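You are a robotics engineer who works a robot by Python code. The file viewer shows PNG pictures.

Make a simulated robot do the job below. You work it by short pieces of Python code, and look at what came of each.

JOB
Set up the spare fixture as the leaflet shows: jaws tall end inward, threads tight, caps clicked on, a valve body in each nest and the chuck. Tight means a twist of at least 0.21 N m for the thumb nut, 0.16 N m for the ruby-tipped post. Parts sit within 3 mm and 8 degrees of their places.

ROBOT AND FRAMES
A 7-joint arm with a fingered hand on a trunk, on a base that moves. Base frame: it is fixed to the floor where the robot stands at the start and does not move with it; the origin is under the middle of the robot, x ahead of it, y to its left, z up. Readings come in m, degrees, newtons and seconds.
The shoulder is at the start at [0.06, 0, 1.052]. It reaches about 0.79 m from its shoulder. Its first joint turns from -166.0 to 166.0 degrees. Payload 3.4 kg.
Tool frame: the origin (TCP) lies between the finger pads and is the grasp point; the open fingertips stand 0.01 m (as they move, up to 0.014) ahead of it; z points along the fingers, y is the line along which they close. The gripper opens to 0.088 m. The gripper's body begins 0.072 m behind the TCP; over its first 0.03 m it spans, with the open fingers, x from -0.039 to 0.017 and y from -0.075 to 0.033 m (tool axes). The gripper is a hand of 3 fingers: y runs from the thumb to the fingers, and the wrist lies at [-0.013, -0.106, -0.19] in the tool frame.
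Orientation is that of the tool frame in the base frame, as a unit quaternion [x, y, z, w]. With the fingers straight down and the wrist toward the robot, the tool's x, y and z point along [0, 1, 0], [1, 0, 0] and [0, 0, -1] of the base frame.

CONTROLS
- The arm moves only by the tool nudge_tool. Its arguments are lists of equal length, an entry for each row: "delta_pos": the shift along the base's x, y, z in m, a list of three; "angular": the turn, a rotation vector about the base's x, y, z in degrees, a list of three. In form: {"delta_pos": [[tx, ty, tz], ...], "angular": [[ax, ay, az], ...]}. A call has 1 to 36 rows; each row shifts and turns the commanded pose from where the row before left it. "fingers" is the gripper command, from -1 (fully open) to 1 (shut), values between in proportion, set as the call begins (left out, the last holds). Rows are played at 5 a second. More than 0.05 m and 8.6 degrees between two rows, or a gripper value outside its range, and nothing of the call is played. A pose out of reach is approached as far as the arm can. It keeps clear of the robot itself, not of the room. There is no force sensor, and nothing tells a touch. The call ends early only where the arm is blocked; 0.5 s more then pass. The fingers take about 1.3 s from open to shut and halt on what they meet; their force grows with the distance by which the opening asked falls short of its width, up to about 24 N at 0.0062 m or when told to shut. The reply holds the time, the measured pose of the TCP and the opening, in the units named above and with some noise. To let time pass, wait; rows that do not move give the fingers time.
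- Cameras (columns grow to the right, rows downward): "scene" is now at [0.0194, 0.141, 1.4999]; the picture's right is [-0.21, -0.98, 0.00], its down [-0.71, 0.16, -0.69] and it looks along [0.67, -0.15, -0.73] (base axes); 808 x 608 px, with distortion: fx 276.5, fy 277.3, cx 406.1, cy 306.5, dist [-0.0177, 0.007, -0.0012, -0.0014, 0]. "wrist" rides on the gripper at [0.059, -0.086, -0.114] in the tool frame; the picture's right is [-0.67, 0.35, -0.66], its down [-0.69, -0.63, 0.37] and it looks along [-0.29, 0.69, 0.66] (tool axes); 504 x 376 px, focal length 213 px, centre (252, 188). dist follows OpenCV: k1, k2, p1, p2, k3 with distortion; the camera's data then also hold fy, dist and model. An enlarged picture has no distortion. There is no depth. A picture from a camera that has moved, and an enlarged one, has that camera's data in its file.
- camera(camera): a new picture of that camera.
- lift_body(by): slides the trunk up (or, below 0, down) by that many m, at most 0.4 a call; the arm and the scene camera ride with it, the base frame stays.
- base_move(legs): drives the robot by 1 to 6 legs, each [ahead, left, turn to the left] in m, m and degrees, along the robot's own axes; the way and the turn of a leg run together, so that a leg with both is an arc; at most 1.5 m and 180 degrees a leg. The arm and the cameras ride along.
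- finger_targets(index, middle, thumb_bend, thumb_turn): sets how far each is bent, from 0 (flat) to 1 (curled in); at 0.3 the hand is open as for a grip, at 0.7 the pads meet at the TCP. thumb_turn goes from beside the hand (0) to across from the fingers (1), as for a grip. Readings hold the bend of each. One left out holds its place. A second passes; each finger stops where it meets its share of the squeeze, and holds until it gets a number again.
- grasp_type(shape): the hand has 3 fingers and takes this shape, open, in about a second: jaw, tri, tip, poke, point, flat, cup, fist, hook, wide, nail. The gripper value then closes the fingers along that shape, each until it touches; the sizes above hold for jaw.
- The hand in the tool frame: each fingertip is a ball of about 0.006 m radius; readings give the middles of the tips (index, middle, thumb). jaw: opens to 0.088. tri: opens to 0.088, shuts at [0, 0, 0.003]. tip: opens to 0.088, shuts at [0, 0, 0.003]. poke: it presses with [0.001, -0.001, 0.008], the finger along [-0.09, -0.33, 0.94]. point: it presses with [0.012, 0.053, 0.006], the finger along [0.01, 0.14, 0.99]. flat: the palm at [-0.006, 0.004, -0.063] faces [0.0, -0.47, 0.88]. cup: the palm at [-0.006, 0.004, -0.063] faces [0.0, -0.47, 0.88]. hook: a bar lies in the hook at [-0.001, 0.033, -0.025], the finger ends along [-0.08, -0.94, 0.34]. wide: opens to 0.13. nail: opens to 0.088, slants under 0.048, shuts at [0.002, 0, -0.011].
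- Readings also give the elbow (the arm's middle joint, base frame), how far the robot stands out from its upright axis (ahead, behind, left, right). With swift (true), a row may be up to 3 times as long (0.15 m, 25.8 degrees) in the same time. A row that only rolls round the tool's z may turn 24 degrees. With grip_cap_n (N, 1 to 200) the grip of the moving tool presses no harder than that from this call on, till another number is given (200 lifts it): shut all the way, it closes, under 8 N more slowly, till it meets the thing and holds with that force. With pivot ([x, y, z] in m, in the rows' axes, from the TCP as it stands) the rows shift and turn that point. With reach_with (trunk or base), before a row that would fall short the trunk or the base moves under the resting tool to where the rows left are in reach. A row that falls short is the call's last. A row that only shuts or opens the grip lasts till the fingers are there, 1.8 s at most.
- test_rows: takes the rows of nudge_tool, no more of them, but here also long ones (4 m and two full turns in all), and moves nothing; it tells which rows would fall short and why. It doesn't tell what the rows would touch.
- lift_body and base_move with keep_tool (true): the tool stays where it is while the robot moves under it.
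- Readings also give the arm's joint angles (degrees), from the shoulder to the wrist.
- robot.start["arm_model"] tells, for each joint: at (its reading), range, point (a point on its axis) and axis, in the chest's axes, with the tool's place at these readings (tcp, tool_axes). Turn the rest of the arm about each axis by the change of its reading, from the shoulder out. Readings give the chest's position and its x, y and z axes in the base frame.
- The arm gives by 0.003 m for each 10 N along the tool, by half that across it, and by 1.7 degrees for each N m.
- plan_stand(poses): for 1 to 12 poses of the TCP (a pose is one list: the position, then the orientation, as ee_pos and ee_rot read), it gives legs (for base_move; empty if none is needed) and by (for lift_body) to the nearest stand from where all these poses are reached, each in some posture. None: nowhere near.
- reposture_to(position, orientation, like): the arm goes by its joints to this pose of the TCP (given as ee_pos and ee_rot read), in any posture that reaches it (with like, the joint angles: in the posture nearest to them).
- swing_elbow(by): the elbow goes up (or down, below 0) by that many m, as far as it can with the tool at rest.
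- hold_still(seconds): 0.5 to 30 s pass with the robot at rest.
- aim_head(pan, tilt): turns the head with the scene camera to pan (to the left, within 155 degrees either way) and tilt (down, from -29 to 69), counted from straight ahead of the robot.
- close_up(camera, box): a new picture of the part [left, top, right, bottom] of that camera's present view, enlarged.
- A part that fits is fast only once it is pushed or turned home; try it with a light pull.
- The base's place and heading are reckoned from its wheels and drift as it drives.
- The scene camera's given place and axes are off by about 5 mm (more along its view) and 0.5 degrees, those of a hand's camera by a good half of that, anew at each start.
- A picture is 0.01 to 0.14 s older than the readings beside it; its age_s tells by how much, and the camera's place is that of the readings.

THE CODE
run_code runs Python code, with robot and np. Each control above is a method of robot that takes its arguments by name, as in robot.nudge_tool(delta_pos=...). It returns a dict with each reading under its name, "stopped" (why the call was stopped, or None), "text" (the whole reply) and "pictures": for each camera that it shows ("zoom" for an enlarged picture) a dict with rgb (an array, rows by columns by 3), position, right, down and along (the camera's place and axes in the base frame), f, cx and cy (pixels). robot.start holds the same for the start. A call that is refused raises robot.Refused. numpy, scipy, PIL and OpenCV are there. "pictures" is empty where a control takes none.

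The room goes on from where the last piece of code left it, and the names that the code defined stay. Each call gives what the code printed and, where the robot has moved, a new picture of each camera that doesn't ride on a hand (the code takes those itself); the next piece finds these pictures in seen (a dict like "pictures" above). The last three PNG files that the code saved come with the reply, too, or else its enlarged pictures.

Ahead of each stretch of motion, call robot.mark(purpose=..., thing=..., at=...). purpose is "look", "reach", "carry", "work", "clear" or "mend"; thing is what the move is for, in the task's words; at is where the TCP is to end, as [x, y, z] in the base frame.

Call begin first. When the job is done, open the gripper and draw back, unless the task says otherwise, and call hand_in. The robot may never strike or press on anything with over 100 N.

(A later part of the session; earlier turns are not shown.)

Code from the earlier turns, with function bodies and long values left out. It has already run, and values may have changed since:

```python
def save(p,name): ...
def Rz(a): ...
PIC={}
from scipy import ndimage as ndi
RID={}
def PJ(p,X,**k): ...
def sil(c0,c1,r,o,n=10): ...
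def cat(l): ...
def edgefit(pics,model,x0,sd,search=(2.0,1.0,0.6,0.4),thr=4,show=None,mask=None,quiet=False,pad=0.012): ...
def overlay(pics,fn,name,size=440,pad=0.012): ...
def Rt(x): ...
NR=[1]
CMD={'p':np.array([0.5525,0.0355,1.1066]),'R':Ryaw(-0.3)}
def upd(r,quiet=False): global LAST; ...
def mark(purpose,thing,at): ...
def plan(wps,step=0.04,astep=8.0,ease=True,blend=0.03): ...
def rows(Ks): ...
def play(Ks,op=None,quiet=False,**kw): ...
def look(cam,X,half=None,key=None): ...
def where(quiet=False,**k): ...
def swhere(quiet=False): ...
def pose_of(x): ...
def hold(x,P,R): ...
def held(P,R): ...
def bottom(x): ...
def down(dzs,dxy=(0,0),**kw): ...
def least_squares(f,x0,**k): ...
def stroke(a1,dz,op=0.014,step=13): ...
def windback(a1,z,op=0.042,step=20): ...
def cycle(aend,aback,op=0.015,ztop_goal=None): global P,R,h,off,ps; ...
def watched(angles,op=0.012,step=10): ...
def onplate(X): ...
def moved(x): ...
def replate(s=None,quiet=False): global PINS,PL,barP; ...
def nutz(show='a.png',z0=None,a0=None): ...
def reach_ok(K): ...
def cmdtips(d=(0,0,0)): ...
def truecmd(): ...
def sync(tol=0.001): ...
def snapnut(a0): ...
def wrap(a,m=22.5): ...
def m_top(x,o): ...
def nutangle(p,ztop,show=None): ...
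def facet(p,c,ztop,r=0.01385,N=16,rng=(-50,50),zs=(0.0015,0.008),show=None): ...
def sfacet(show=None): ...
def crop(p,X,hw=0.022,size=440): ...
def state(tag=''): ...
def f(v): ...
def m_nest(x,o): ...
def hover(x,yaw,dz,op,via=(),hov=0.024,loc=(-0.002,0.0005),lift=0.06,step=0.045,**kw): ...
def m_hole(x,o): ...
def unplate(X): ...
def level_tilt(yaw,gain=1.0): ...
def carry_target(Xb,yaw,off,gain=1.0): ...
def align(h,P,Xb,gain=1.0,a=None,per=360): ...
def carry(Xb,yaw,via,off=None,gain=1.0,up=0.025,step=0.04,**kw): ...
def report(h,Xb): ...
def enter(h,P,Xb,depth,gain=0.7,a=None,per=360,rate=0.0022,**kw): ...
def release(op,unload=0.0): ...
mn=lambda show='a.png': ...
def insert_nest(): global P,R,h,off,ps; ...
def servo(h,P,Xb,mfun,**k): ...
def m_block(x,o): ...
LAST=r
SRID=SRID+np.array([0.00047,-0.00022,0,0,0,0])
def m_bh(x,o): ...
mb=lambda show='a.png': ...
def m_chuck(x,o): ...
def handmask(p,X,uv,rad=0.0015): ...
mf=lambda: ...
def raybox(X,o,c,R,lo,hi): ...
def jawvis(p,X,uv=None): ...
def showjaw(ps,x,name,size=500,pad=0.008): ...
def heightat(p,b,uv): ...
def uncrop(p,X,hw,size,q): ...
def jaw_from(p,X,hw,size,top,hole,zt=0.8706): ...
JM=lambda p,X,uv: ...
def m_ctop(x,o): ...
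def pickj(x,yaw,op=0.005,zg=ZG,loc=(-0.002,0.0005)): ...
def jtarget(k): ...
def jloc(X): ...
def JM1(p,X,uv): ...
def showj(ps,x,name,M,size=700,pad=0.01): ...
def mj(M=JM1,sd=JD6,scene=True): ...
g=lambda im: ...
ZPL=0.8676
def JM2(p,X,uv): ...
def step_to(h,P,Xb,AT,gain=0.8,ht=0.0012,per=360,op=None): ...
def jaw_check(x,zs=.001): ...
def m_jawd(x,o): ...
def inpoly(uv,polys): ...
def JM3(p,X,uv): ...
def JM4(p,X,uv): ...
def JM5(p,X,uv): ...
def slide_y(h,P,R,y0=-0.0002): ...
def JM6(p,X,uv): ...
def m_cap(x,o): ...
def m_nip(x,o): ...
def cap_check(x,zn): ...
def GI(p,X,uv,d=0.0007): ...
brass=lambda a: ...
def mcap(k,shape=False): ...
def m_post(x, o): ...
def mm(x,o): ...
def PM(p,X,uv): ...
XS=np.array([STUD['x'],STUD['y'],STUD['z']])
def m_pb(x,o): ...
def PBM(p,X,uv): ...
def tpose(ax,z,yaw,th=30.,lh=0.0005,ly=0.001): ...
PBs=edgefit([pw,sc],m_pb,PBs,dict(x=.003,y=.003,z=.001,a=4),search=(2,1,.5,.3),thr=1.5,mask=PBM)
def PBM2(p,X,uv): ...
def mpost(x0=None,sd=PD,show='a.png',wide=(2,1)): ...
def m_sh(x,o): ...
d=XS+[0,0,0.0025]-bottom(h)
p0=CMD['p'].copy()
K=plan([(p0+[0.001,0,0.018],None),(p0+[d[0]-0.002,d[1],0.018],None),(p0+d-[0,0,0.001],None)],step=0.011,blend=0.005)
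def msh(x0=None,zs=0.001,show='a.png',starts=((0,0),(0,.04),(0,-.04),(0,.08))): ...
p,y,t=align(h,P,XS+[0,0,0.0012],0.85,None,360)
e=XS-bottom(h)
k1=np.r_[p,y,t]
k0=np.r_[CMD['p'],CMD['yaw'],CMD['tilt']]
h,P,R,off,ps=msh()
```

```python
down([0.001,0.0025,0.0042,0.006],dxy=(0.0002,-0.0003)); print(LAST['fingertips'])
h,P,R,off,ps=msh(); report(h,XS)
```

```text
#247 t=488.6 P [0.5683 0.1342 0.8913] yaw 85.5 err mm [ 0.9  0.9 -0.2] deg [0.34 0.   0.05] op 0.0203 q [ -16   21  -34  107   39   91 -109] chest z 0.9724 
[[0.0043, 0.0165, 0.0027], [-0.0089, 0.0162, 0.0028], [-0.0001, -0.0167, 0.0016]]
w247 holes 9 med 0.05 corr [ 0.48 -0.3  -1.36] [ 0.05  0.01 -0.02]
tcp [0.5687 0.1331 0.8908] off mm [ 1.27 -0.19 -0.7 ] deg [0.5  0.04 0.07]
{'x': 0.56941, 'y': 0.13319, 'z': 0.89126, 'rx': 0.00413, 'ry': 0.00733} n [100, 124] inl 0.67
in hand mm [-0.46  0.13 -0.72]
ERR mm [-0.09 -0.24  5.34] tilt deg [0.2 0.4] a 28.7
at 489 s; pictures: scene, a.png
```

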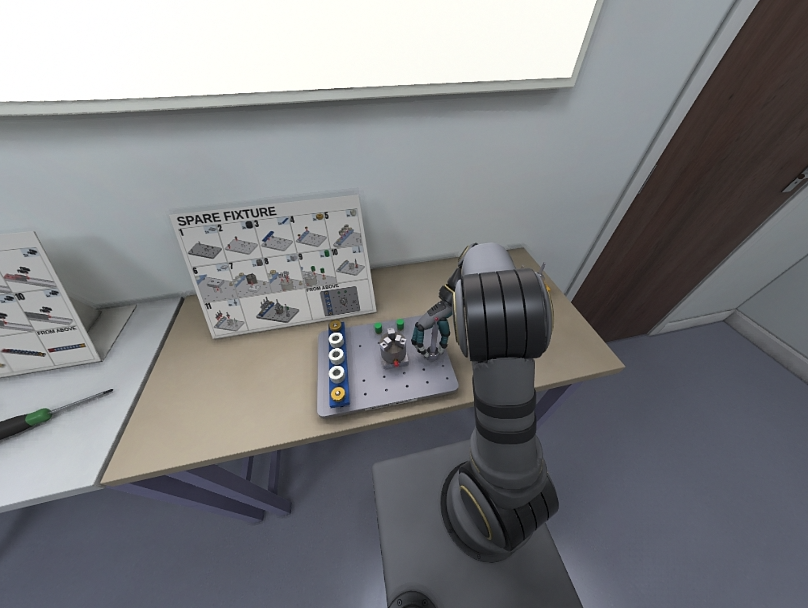

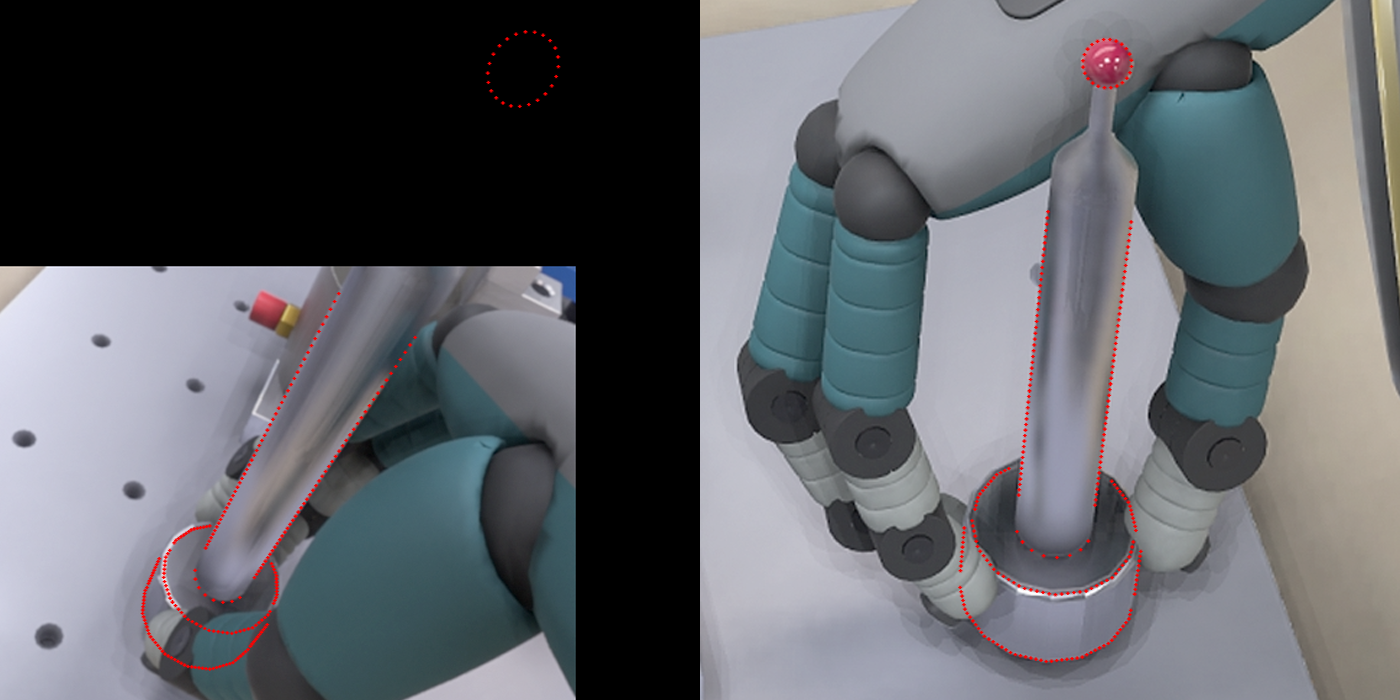

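```python
mark('work','ruby-tipped post',[XS[0],XS[1],0.888])
down([0.0015,0.0032]); print(LAST['fingertips'])
h,P,R,off,ps=msh(); report(h,[XS[0],XS[1],ZPL])
```

```text
#248 t=489.4 P [0.5675 0.1335 0.8887] yaw 85.5 err mm [0.1 0.2 0.4] deg [0.34 0.   0.05] op 0.0211 q [ -16   21  -34  108   40   91 -110] chest z 0.9725 
[[0.0043, 0.0165, 0.0027], [-0.0088, 0.0157, 0.0035], [-0.0001, -0.0167, 0.0016]]
w248 holes 10 med 0.05 corr [-0.25  0.24  0.5 ] [-0.02 -0.04  0.05]
tcp [0.5682 0.1332 0.888 ] off mm [ 0.81 -0.05 -0.35] deg [0.55 0.04 0.08]
{'x': 0.56891, 'y': 0.13308, 'z': 0.88944, 'rx': -0.00362, 'ry': -0.00221} n [100, 124] inl 0.68
in hand mm [-0.01 -0.14 -1.65]
ERR mm [ 0.24  0.01 -3.74] tilt deg [-0.2 -0.1] a 28.7
at 489 s; pictures: scene, a.png
```

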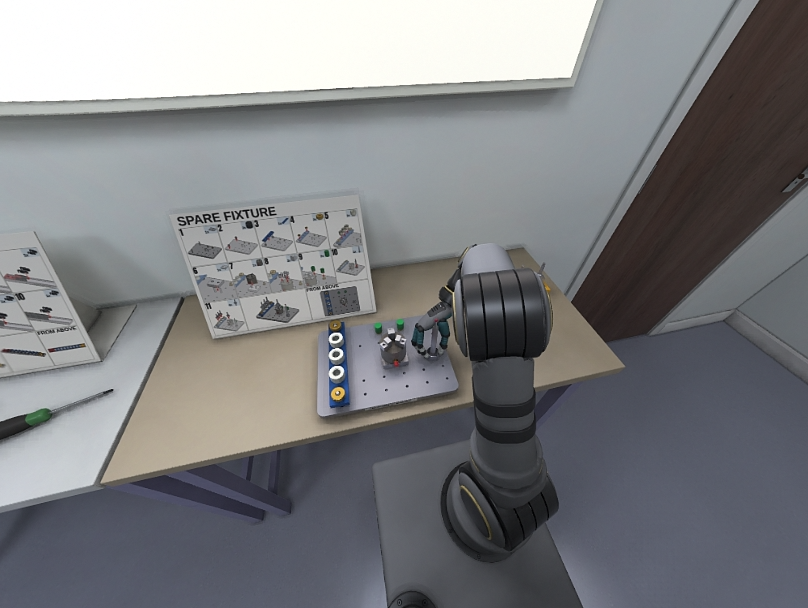

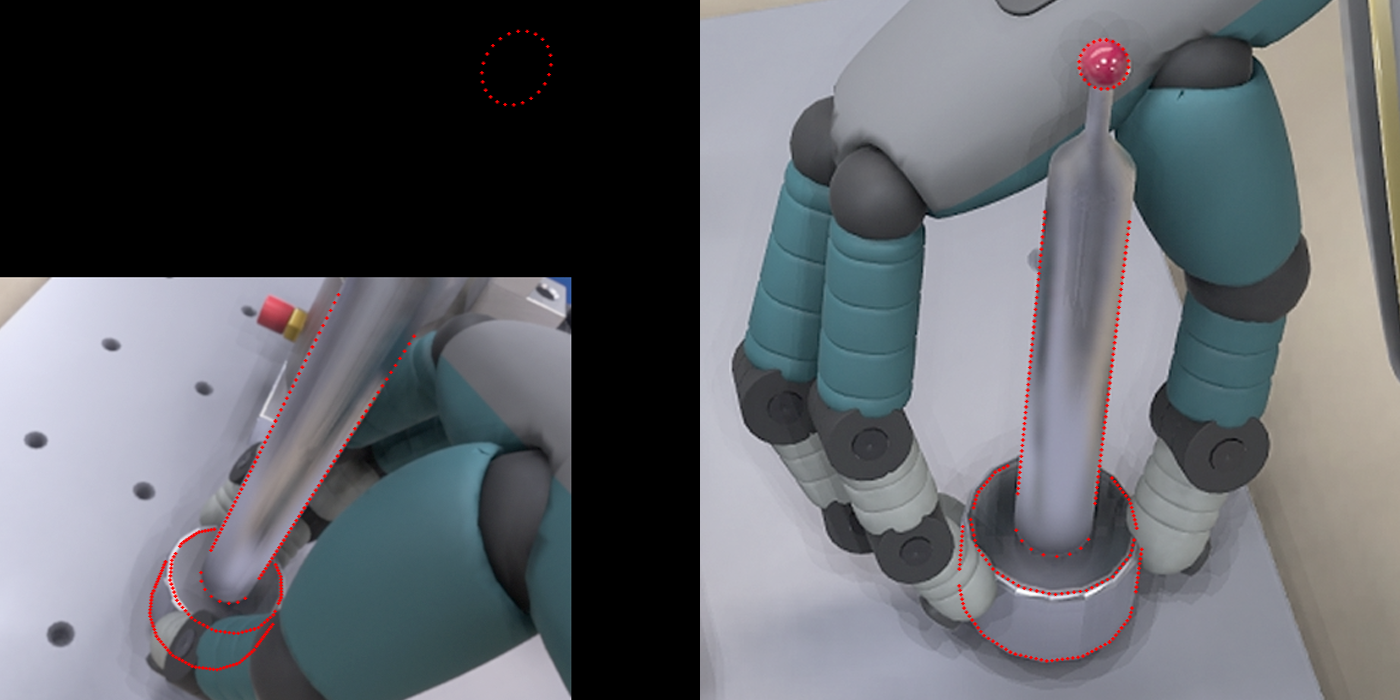

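```python
def orbit(ax,d,dz=0,step=8.0,k0=None,ease=True):
    k0=np.r_[CMD['p'],CMD['yaw'],CMD['tilt']] if k0 is None else k0
    n=int(np.ceil(abs(d)/step))+(1 if ease else 0); w=np.ones(n)
    if ease and n>2: w[0]=w[-1]=.5
    out=[]
    for u in np.cumsum(w)/w.sum():
        M=Rz(d*u)[:2,:2]; out.append(np.r_[np.array(ax[:2])+M@(k0[:2]-ax[:2]),k0[2]+dz*u,k0[3]+d*u,M@k0[4:]])
    return np.array(out)
AXP=np.array([0.5691,0.1331])
K=orbit(AXP-[0.0008,0],-80,dz=-0.0008)
if reach_ok(K):
    play(K); print(LAST['fingertips'])
    P,R,off=where(); swhere()
    pw=look('wrist',[*AXP,0.92],half=70); sc=look('scene',[*AXP,0.945],half=32)
    overlay([pw,sc],lambda o:np.vstack([m_sh(h,o)[0],m_pb(h,o)[0][60:]]),'a.png',pad=.006,size=700)
```

```text
#249 t=492.1 P [0.5691 0.1355 0.8884] yaw 5.7 err mm [0.8 1.5 0.9] deg [ 0.11 -0.41  0.33] op 0.0215 q [-14 -20 -35 147  45  34 -53] chest z 0.9719 
[[0.0043, 0.0165, 0.0027], [-0.0088, 0.0157, 0.0035], [-0.0001, -0.0167, 0.0016]]
w249 holes 9 med 0.05 corr [ 1.56 -0.9   0.04] [0.03 0.01 0.13]
tcp [0.5688 0.1334 0.8877] off mm [ 0.42 -0.62  0.19] deg [ 0.14 -0.33  0.47]
s249 holes 12 med 0.03 corr [ 0.37 -0.01  0.35] [-0.02  0.03  0.01]
at 492 s; pictures: scene, a.png
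```

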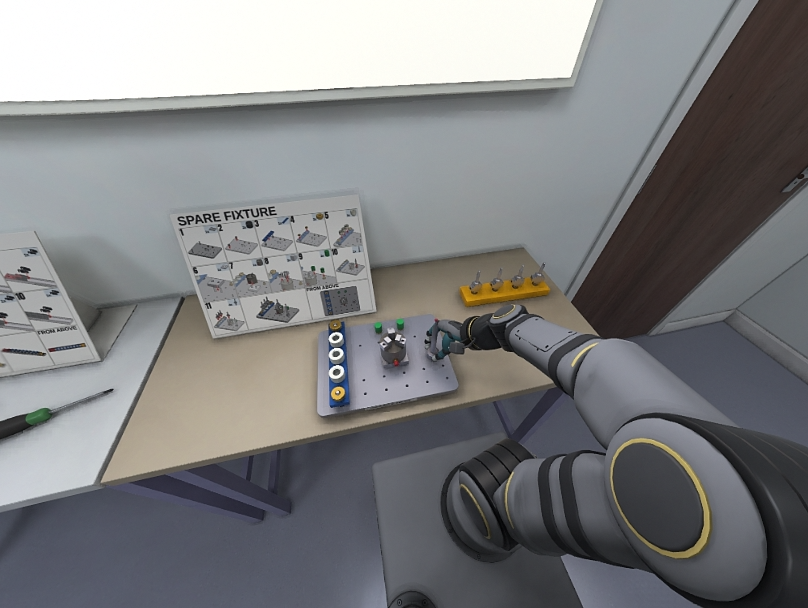

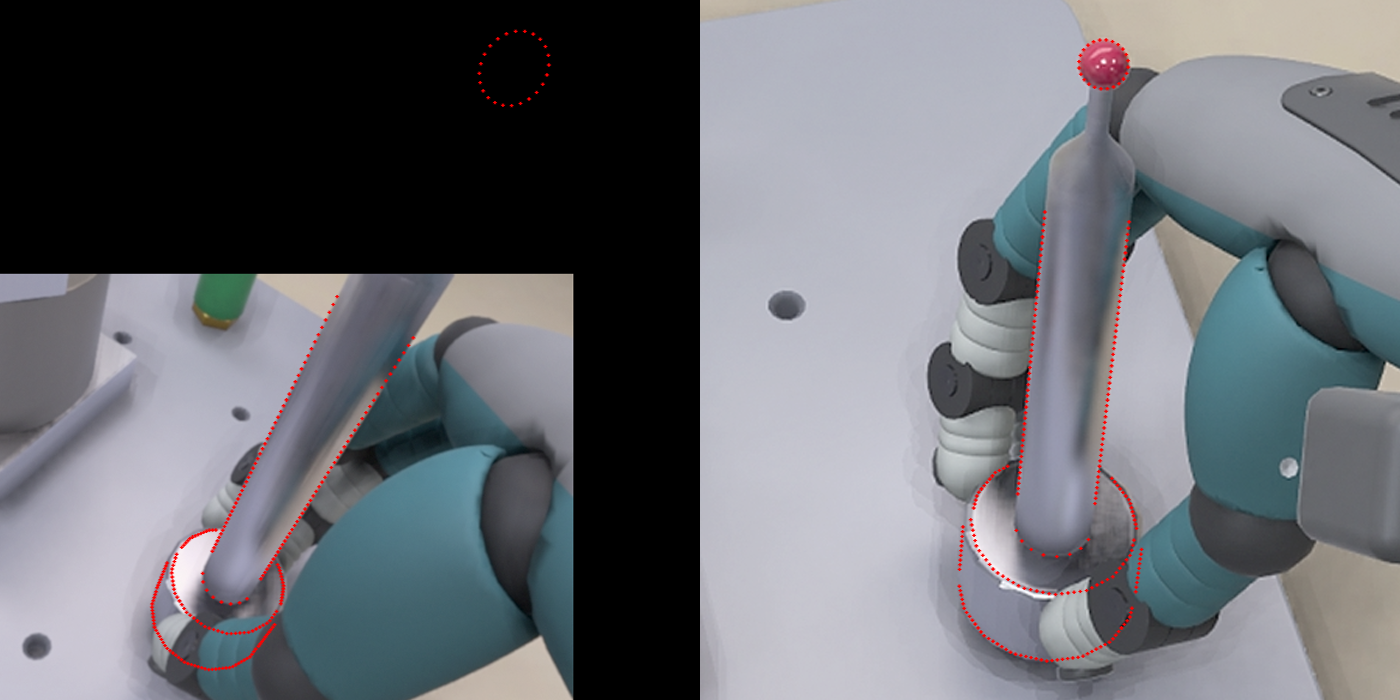

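```python
h,P,R,off,ps=msh(dict(h,a=h['a']-80)); report(h,[XS[0],XS[1],ZPL])
VP=[(0.742,-0.041),(0.740,-0.103),(0.737,-0.165),(0.735,-0.227)]
for i,v in enumerate(VP):
    s=look('scene',[v[0],v[1],0.905],half=22,key='sVv%d'%i); RID[s['rid']]=SRID.copy()
s=look('scene',[0.739,-0.134,0.90],key='sVall'); RID[s['rid']]=SRID.copy(); save(s,'b.png')
def vpose(yaw,z,th=0.,ax=None,lh=-0.0005,ly=0.002): return tpose(AXP-[0.0006,-0.0003] if ax is None else ax,z,yaw,th,lh,ly)
k0=np.r_[CMD['p'],CMD['yaw'],CMD['tilt']]
def to_top(k0,y1=145,z1=0.957,n=13):
    w=np.ones(n); w[0]=0.35; w[-1]=.5; out=[]
    for u in np.cumsum(w)/w.sum():
        z=np.interp(u,[0,0.05,0.32,0.5,1],[k0[2],k0[2]+0.008,0.947,z1,z1]); f=np.interp(u,[0,0.28,0.75,1],[1,1,0,0]); d=(y1-k0[3])*u
        k=vpose(k0[3]+d,z); k[4:]=Rz(d)[:2,:2]@k0[4:]*f; out.append(k)
    return np.array(out)
K1=to_top(k0); dp,an=rows(K1); print(np.round(np.linalg.norm(an,axis=1),1),np.round(np.linalg.norm(dp,axis=1)*1e3))
K2=np.array([vpose(y,0.957) for y in np.arange(130,-171,-15)])
dp,an=rows(np.vstack([K1,K2])); print(len(dp),robot.test_rows(delta_pos=dp,angular=an)['text'][:500])
```

```text
w249 holes 9 med 0.05 corr [ 1.56 -0.91  0.04] [0.03 0.01 0.13]
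tcp [0.5688 0.1334 0.8877] off mm [ 0.42 -0.62  0.2 ] deg [ 0.15 -0.33  0.47]
{'x': 0.56931, 'y': 0.13305, 'z': 0.88897, 'rx': -0.00262, 'ry': -0.00339} n [100, 124] inl 0.85
in hand mm [ 0.19  0.48 -1.32]
ERR mm [-0.18  0.02 -3.27] tilt deg [-0.1 -0.2] a -51.3
[ 4.1 11.8 11.8 11.8 12.7 12.7 12.7 12.7 12.7 12.1 11.8 11.8  5.9] [ 5. 15. 16. 16. 10.  5.  3.  0.  0.  0.  0.  0.  0.]
34 would fall short: row 23 (row 23: the arm would meet the robot's body; short by 0.0 m and 15.0 degrees; another posture of the arm reaches the last pose; with reach_with the robot looks for a place from which the rows are in reach)
fingertips at the last pose, as now bent (base frame): [[0.566, -0.067, 0.954], [0.568, -0.053, 0.954], [0.599, -0.067, 0.954]]
at 492 s; pictures: scene, a.png, b.png
```

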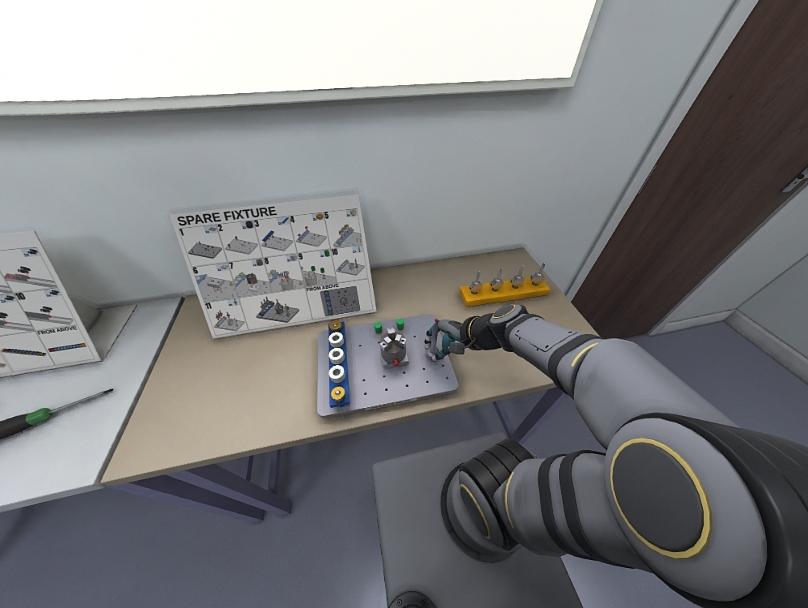

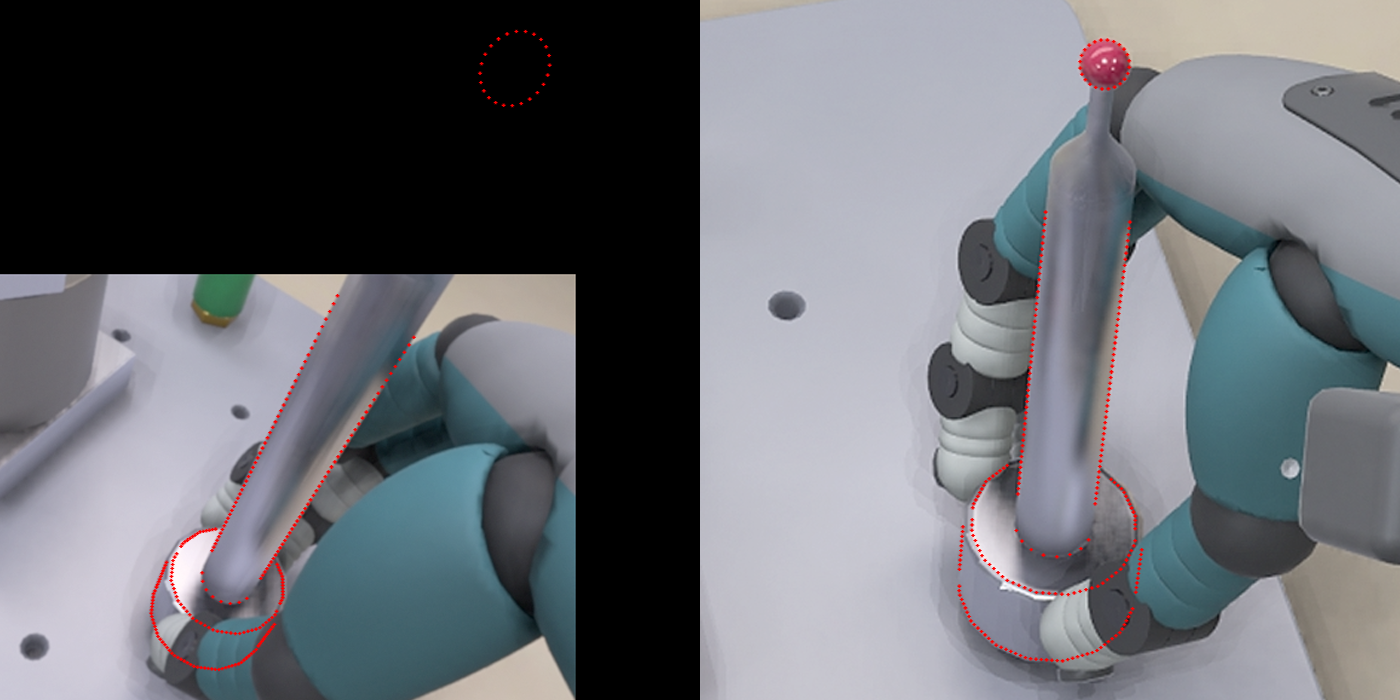

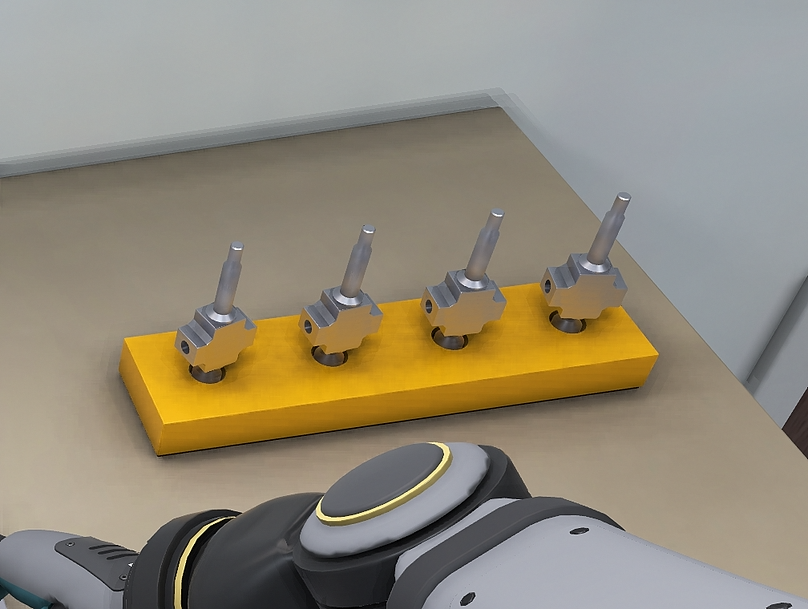

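```python
for d in ([0,0,0.03],[0,0,0.06],[0,0,0.09],[0,0,0.12],[0.04,0,0],[0.07,0,0],[0.04,0,0.04]):
    dd=np.r_[d,0,0,0]; Ka=K1[1::2]+dd*np.linspace(0.3,1,6)[:,None]; Ka=np.vstack([Ka,K1[-1]+dd])
    K2=np.array([vpose(y,0.957)+dd for y in np.arange(130,-171,-12)])
    dp,an=rows(np.vstack([Ka,K2])); t=robot.test_rows(delta_pos=dp,angular=an)['text']; print(d,t.split('\n')[0][:170])
print(np.arange(130,-171,-12))
```

```text
[0, 0, 0.03] every row is in reach
[0, 0, 0.06] would fall short: row 33 (row 33: joint 6 at its end (1 is at the shoulder); short by 0.002 m and 10.0 degrees; the last pose is in reach with the trunk moved by 0.05 m; 
[0, 0, 0.09] would fall short: row 31, 32, 33 (row 31: joint 6 at its end (1 is at the shoulder); short by 0.001 m and 4.0 degrees; the last pose is in reach with the trunk moved by 0
[0, 0, 0.12] would fall short: row 6, 7, 30, 31, 32, 33 (row 6: joint 6 at its end (1 is at the shoulder); short by 0.011 m and 15.0 degrees; the last pose is in reach with the trunk 
[0.04, 0, 0] every row is in reach
[0.07, 0, 0] every row is in reach
[0.04, 0, 0.04] would fall short: row 33 (row 33: joint 6 at its end (1 is at the shoulder); short by 0.001 m and 11.0 degrees; the last pose is in reach with the trunk moved by 0.05 m; 
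[ 130  118  106   94   82   70   58   46   34   22   10   -2  -14  -26  -38  -50  -62  -74  -86  -98 -110 -122 -134 -146 -158 -170]
at 492 s; pictures: scene
```

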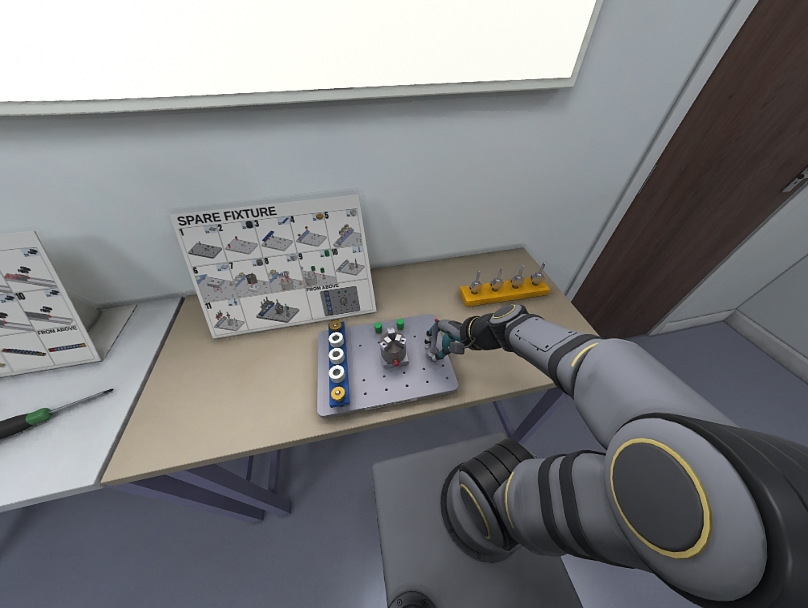

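```python
ZLOG=[('start',0.88944),('80',0.88897)]
def to_top(k0,y1=145,z1=0.997,n=13):
    w=np.ones(n); w[0]=0.35; w[-1]=.5; out=[]
    for u in np.cumsum(w)/w.sum():
        z=np.interp(u,[0,0.05,0.32,0.7,1],[k0[2],k0[2]+0.008,0.949,z1,z1]); f=np.interp(u,[0,0.28,0.75,1],[1,1,0,0]); d=(y1-k0[3])*u
        k=vpose(k0[3]+d,z); k[4:]=Rz(d)[:2,:2]@k0[4:]*f; out.append(k)
    return np.array(out)
K1=to_top(k0)
mark('reach','ruby-tipped post',[*AXP,0.957])
if reach_ok(K1):
    play(np.array([k0]*3),op=0.044)
    play(K1,swift=True); sync()
    P,R,off=where()
    if np.hypot(*(P[:2]-AXP))<0.006:
        r=robot.lift_body(by=-0.04); CMD['p']=CMD['p']-[0,0,0.04]; upd(r); sync()
        P,R,off=where(); s=swhere(); print(RID[s['rid']])
        pw=look('wrist',[*AXP,0.90],half=45); sc=look('scene',[*AXP,0.90],half=20)
        overlay([pw,sc],lambda o:m_pb(h,o)[0],'a.png',pad=.02,size=700)
```

```text
#250 t=494.1 P [0.5686 0.1338 0.888 ] yaw 5.7 err mm [ 0.2 -0.3  0.5] deg [ 0.11 -0.41  0.33] op 0.0429 q [-14 -20 -35 147  45  34 -53] chest z 0.9719 
#251 t=497.2 P [0.5711 0.1331 0.997 ] yaw 145.2 err mm [1.3 1.2 0. ] deg [0.32 0.53 0.25] op 0.0431 q [ -24   12  -33   93   22  112 -155] chest z 0.9719 
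w251 holes 9 med 0.03 corr [ 1.18 -0.02 -1.07] [-0.05 -0.04 -0.06]
tcp [0.5706 0.1327 0.996 ] off mm [ 0.74  0.87 -1.03] deg [0.25 0.47 0.19]
#252 t=498.2 P [0.5686 0.1321 0.9581] yaw 145.4 err mm [-1.2  0.2  1.1] deg [0.3  0.37 0.39] op 0.0431 q [ -26   12  -36   93   22  112 -155] chest z 0.9319 
w252 holes 8 med 0.02 corr [ 0.51  0.96 -0.47] [ 0.01 -0.06  0.03]
tcp [0.5704 0.1323 0.9573] off mm [0.55 0.46 0.31] deg [0.27 0.34 0.34]
s252 holes 12 med 0.03 corr [ 0.45 -0.15  0.28] [-0.01  0.03  0.01]
[ 0.0004 -0.0002  0.0003 -0.0002  0.0005  0.0002]
at 498 s; pictures: scene, a.png
```

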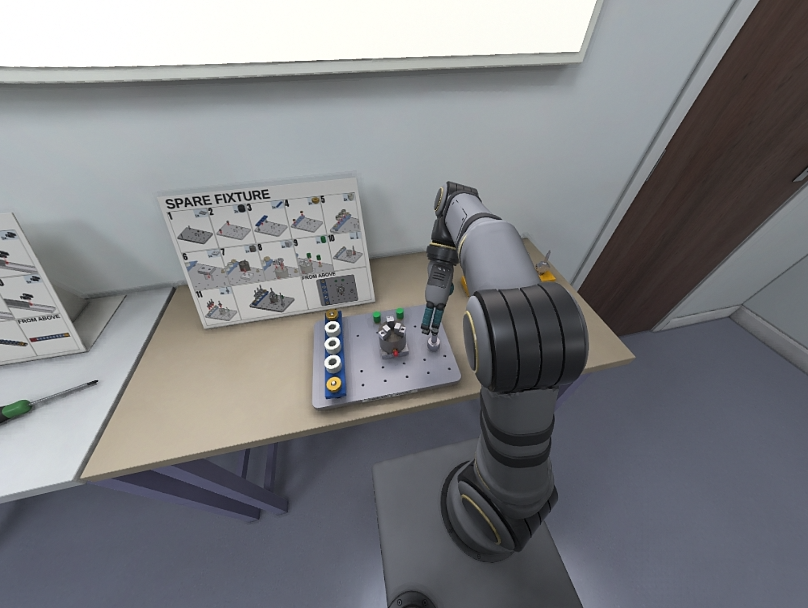

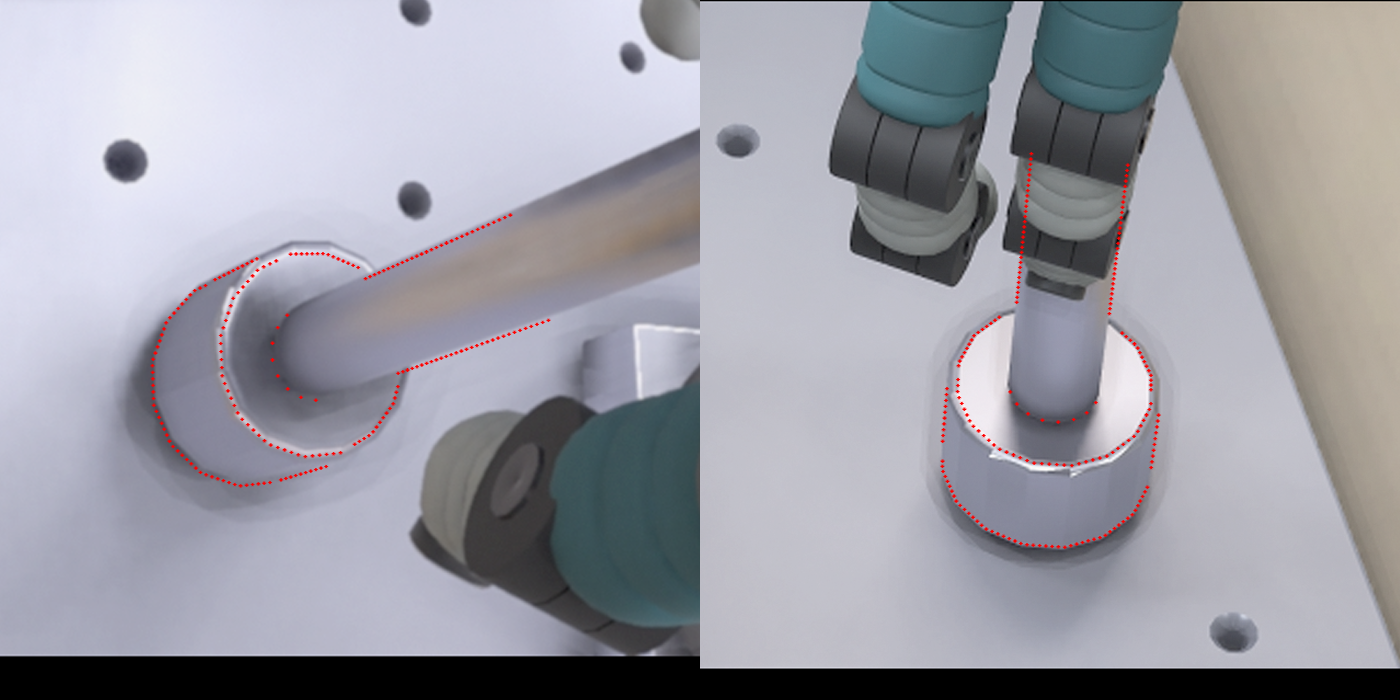

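```python
def postz(show='a.png'):
    P,R,off=where(True); swhere(True); ps=[look('wrist',[*AXP,0.895],half=36),look('scene',[*AXP,0.892],half=14)]
    x=dict(PBs,x=AXP[0],y=AXP[1],z=ZLOG[-1][1],rx=0,ry=0,hs=0.03)
    ph,q=facet(ps[1],[AXP[0],AXP[1]],x['z'],r=0.0138,zs=(0.003,0.014)); x['a']=ph
    x=edgefit(ps,m_pb,x,dict(x=.0005,y=.0005,z=.002,a=2),search=(1.5,.8,.5,.3),thr=1.5,mask=PBM,quiet=True)
    print('post xy',np.round([x['x'],x['y']],4),'gap mm %.2f'%((x['z']-0.8857)*1e3),'facet %.1f %.1f'%(ph,x['a']%22.5),'off',np.round(off*1e3,1))
    overlay(ps,lambda o:m_pb(x,o)[0],show,pad=.008,size=500); return x
def vstroke(y1,dz,op=0.006,wait=2,step=13.):
    y0=CMD['yaw']; z0=CMD['p'][2]; n=int(np.ceil(abs(y1-y0)/step))+1; w=np.ones(n); w[0]=w[-1]=.5
    K=[vpose(y0,z0)]*wait+[vpose(y0+(y1-y0)*u,z0+dz*u) for u in np.cumsum(w)/w.sum()]
    return play(np.array(K),op=op,swift=True)
x=postz(); ZLOG.append(('top0',x['z']))
mark('work','ruby-tipped post',[*AXP,0.956])
r=vstroke(-150,-0.0012,wait=3); print(LAST['fingertips'])
P,R,off=where(); save(PIC['w%d'%NR[0]],'b.png')
```

```text
post xy [0.5688 0.1332] gap mm 3.48 facet 15.4 14.7 off [0.6 0.5 0.3]
#253 t=506.8 P [0.5725 0.1329 0.9554] yaw -150.0 err mm [ 2.  -1.  -0.4] deg [-0.86  0.32 -0.04] op 0.0088 q [107 -56  78  94  20 115 113] chest z 0.9322 
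[[0.0053, 0.0072, 0.0033], [-0.01, 0.0086, 0.0015], [0.0005, -0.008, 0.0009]]
w253 holes 6 med 0.02 corr [ 0.82  0.7  -0.71] [ 0.01 -0.05  0.06]
tcp [0.5712 0.1329 0.9543] off mm [ 0.76 -1.11 -1.54] deg [-0.79  0.21  0.09]
at 507 s; pictures: scene, a.png, b.png
```

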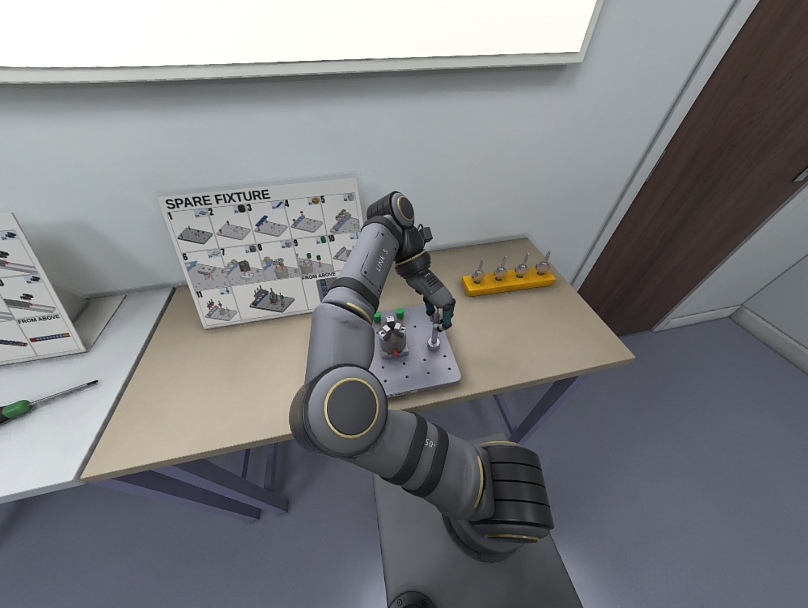

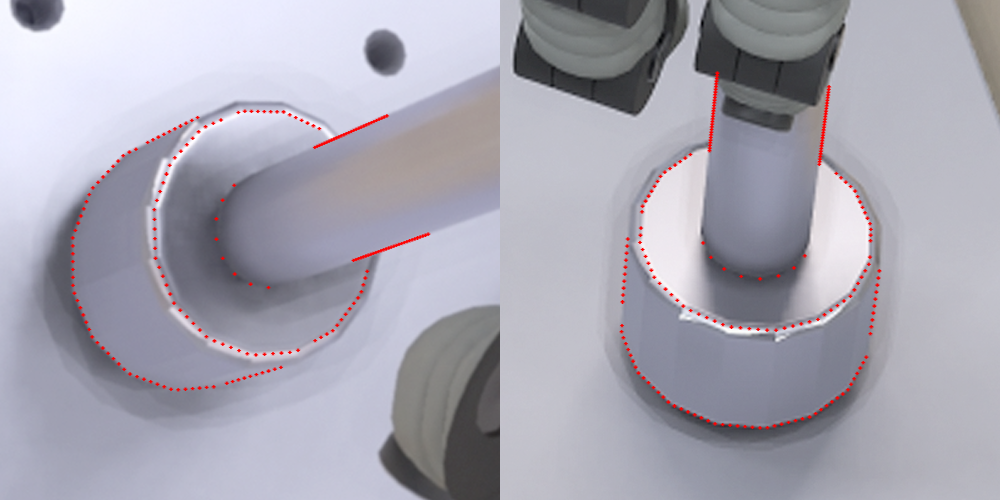

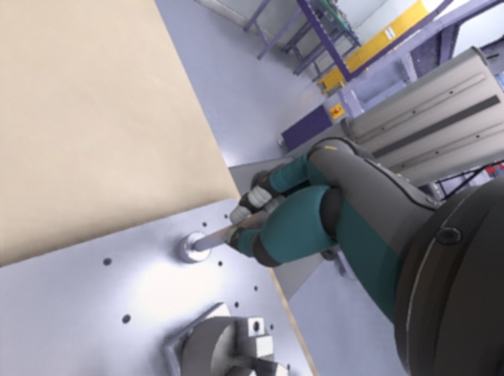

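```python
x=postz(); ZLOG.append(('s1',x['z']))
def vback(y1,z,op=0.026,step=18.):
    y0=CMD['yaw']; z0=CMD['p'][2]; n=int(np.ceil(abs(y1-y0)/step))+1; w=np.ones(n); w[0]=w[-1]=.5
    K=[vpose(y0,z0)]+[vpose(y0+(y1-y0)*u,z0+(z-z0)*min(1,3*u)) for u in np.cumsum(w)/w.sum()]
    return play(np.array(K),op=op,swift=True)
r=vback(142,0.956); sync()
x=postz('b.png'); replate()
```

```text
post xy [0.5688 0.1332] gap mm 2.79 facet 14.9 15.7 off [ 0.8 -1.1 -1.5]
#254 t=512.9 P [0.568  0.1321 0.9546] yaw 142.1 err mm [-1.8  0.3 -1.4] deg [0.33 0.52 0.13] op 0.0267 q [ 64  67 109  94 -25 112 -92] chest z 0.9318 
synced by [ 0.1  0.8 -1.5]
post xy [0.5688 0.1332] gap mm 2.80 facet 15.6 14.4 off [-0.3 -0.5  0. ]
plate moved mm [ 0.02 -0.02] deg -0.00 holes 12 med res 0.04 total [-6.6  9.5] -0.81
at 513 s; pictures: scene, a.png, b.png
```

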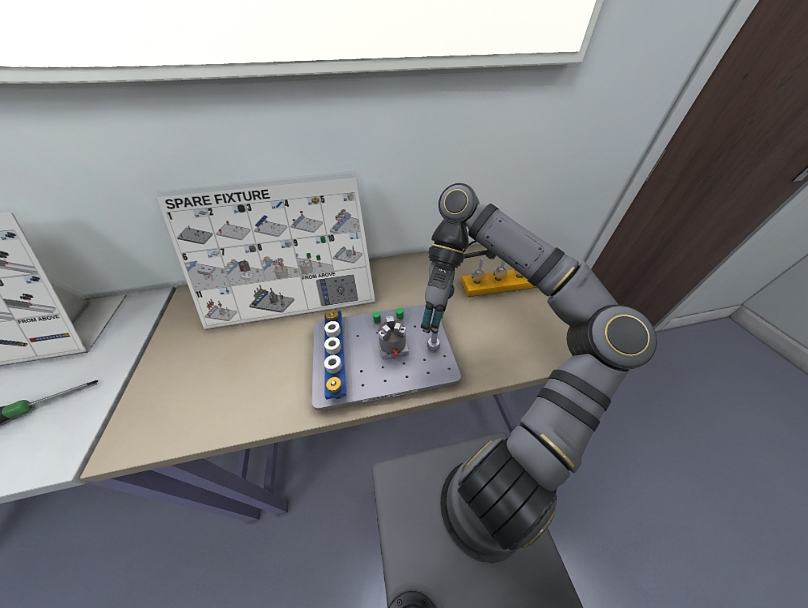

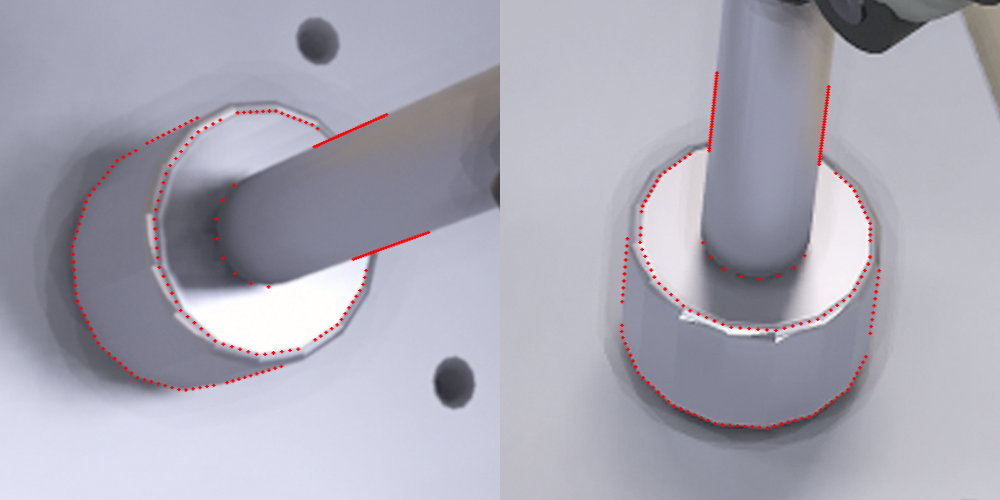

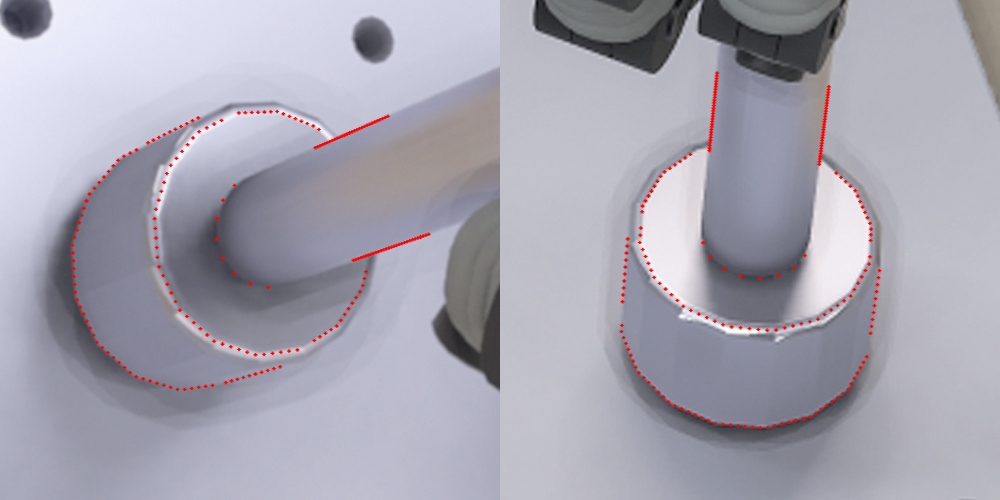

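```python
for i in range(2):
    r=vstroke(-140,-0.0007,op=0.0055,wait=1)
    if r['stopped']: break
    print(LAST['fingertips'])
    x=postz(); dz=ZLOG[-1][1]-x['z']; ZLOG.append(('s',x['z']))
    if dz<0.0004 or x['z']-0.8857<0.0009: break
    r=vback(142,0.9555); sync()
    if r['stopped']: break
replate()
```

```text
#255 t=519.5 P [0.5702 0.1334 0.9544] yaw -140.0 err mm [-0.2 -0.9  0.6] deg [-0.27  0.31  0.02] op 0.0061 q [108 -15 114  97  -8 107 142] chest z 0.9323 
[[0.0049, 0.0098, 0.0037], [-0.0097, 0.0074, 0.0035], [-0.0005, -0.0094, 0.002]]
post xy [0.5687 0.1332] gap mm 1.90 facet 16.4 15.2 off [-0.6 -0.1  0.3]
#256 t=524.2 P [0.5694 0.1319 0.9567] yaw 142.3 err mm [-0.4  0.2  1.2] deg [0.28 0.2  0.27] op 0.0245 q [ 65  66 109  94 -25 112 -93] chest z 0.9316 
#257 t=530.4 P [0.5708 0.1328 0.9553] yaw -140.0 err mm [ 0.5 -1.5  0.5] deg [-0.28 -0.16  0.02] op 0.0082 q [108 -15 113  97  -8 107 142] chest z 0.932 
[[0.0054, 0.007, 0.0031], [-0.0097, 0.0088, 0.0021], [-0.0002, -0.0081, 0.002]]
post xy [0.5687 0.1332] gap mm 1.30 facet 6.8 21.6 off [ 0.7 -1.8  0.1]
#258 t=535.8 P [0.5703 0.1306 0.9569] yaw 142.0 err mm [ 0.6 -1.2  1.4] deg [0.37 0.27 0.02] op 0.0256 q [ 65  66 109  94 -25 112 -92] chest z 0.9321 
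plate moved mm [-0.09  0.02] deg -0.00 holes 12 med res 0.05 total [-6.7  9.5] -0.81
at 536 s; pictures: scene, a.png
```

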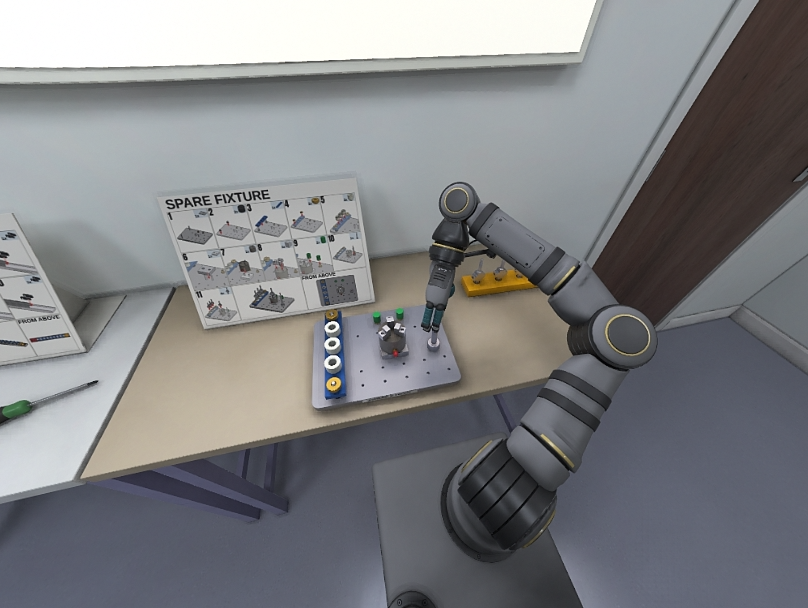

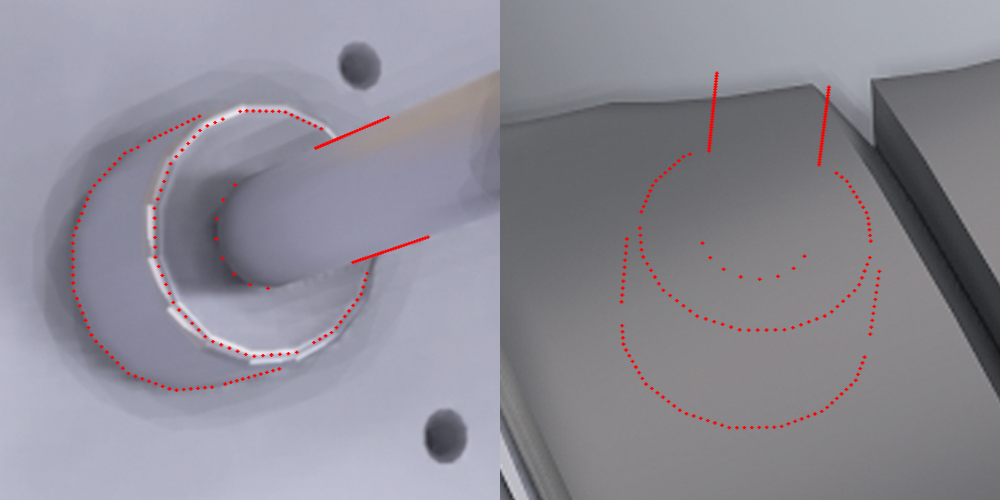

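```python
x=postz(); ZLOG.append(('top3',x['z']))
```

```text
post xy [0.5686 0.1333] gap mm 1.59 facet 22.0 20.8 off [ 0.3 -0.7  1. ]
at 536 s; pictures: a.png
```

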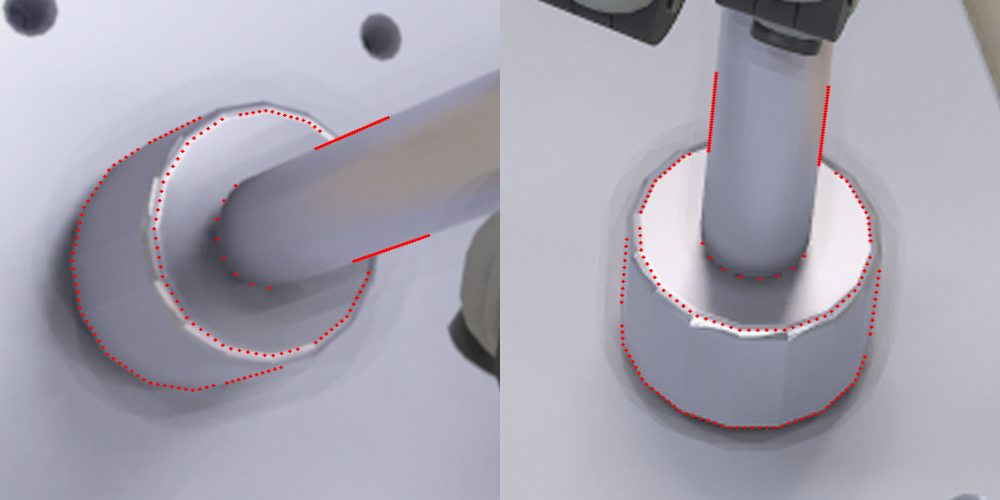

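```python
for i in range(2):
    r=vstroke(-140,-0.0007,op=0.0052,wait=2)
    if r['stopped']: break
    print(LAST['fingertips'])
    if i==1: break
    r=vback(142,0.955); sync()
    if r['stopped']: break
    x=postz(); ZLOG.append(('top',x['z']))
    if x['z']-0.8857<0.0007: break
P,R,off=where(); pw=look('wrist',[*AXP,0.895],half=36)
xw=edgefit([pw],m_pb,dict(x,z=x['z']-0.0007),dict(z=.002,a=8),search=(1.5,.8,.5,.3),thr=1.5,mask=PBM); print('gap',(xw['z']-0.8857)*1e3); overlay([pw],lambda o:m_pb(xw,o)[0],'b.png',pad=.008,size=500)
```

```text
#259 t=542.1 P [0.5704 0.1336 0.9558] yaw -140.1 err mm [ 0.1 -0.7  1. ] deg [-0.58  0.04 -0.14] op 0.0078 q [109 -15 114  96  -9 108 142] chest z 0.9315 
[[0.0062, 0.0069, 0.002], [-0.008, 0.0083, 0.0018], [-0.0005, -0.0077, 0.0017]]
#260 t=547.2 P [0.5702 0.1318 0.9577] yaw 142.0 err mm [0.4 0.  2.7] deg [0.28 0.2  0.02] op 0.0281 q [ 65  67 109  94 -25 112 -92] chest z 0.9323 
synced by [-0.5 -0.2  1.8]
post xy [0.5686 0.1333] gap mm 1.06 facet 11.3 10.9 off [ 1.  -0.5 -0.3]
#261 t=554.0 P [0.5698 0.1339 0.9569] yaw -140.0 err mm [-0.6 -0.4  0.8] deg [-0.41  0.23  0.02] op 0.0092 q [107 -16 112  96  -8 108 141] chest z 0.9319 
[[0.0052, 0.0079, 0.0033], [-0.0099, 0.0077, 0.0022], [0.0007, -0.0084, 0.0014]]
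w261 holes 5 med 0.04 corr [ 0.79 -0.14 -0.54] [-0.02 -0.18 -0.01]
tcp [0.57   0.1336 0.9563] off mm [-0.31 -0.66  0.22] deg [-0.46 -0.02  0.05]
{'z': 0.88598, 'a': 3.60492} n [203] inl 0.58
gap 0.27935634144793386
at 554 s; pictures: scene, a.png, b.png
```

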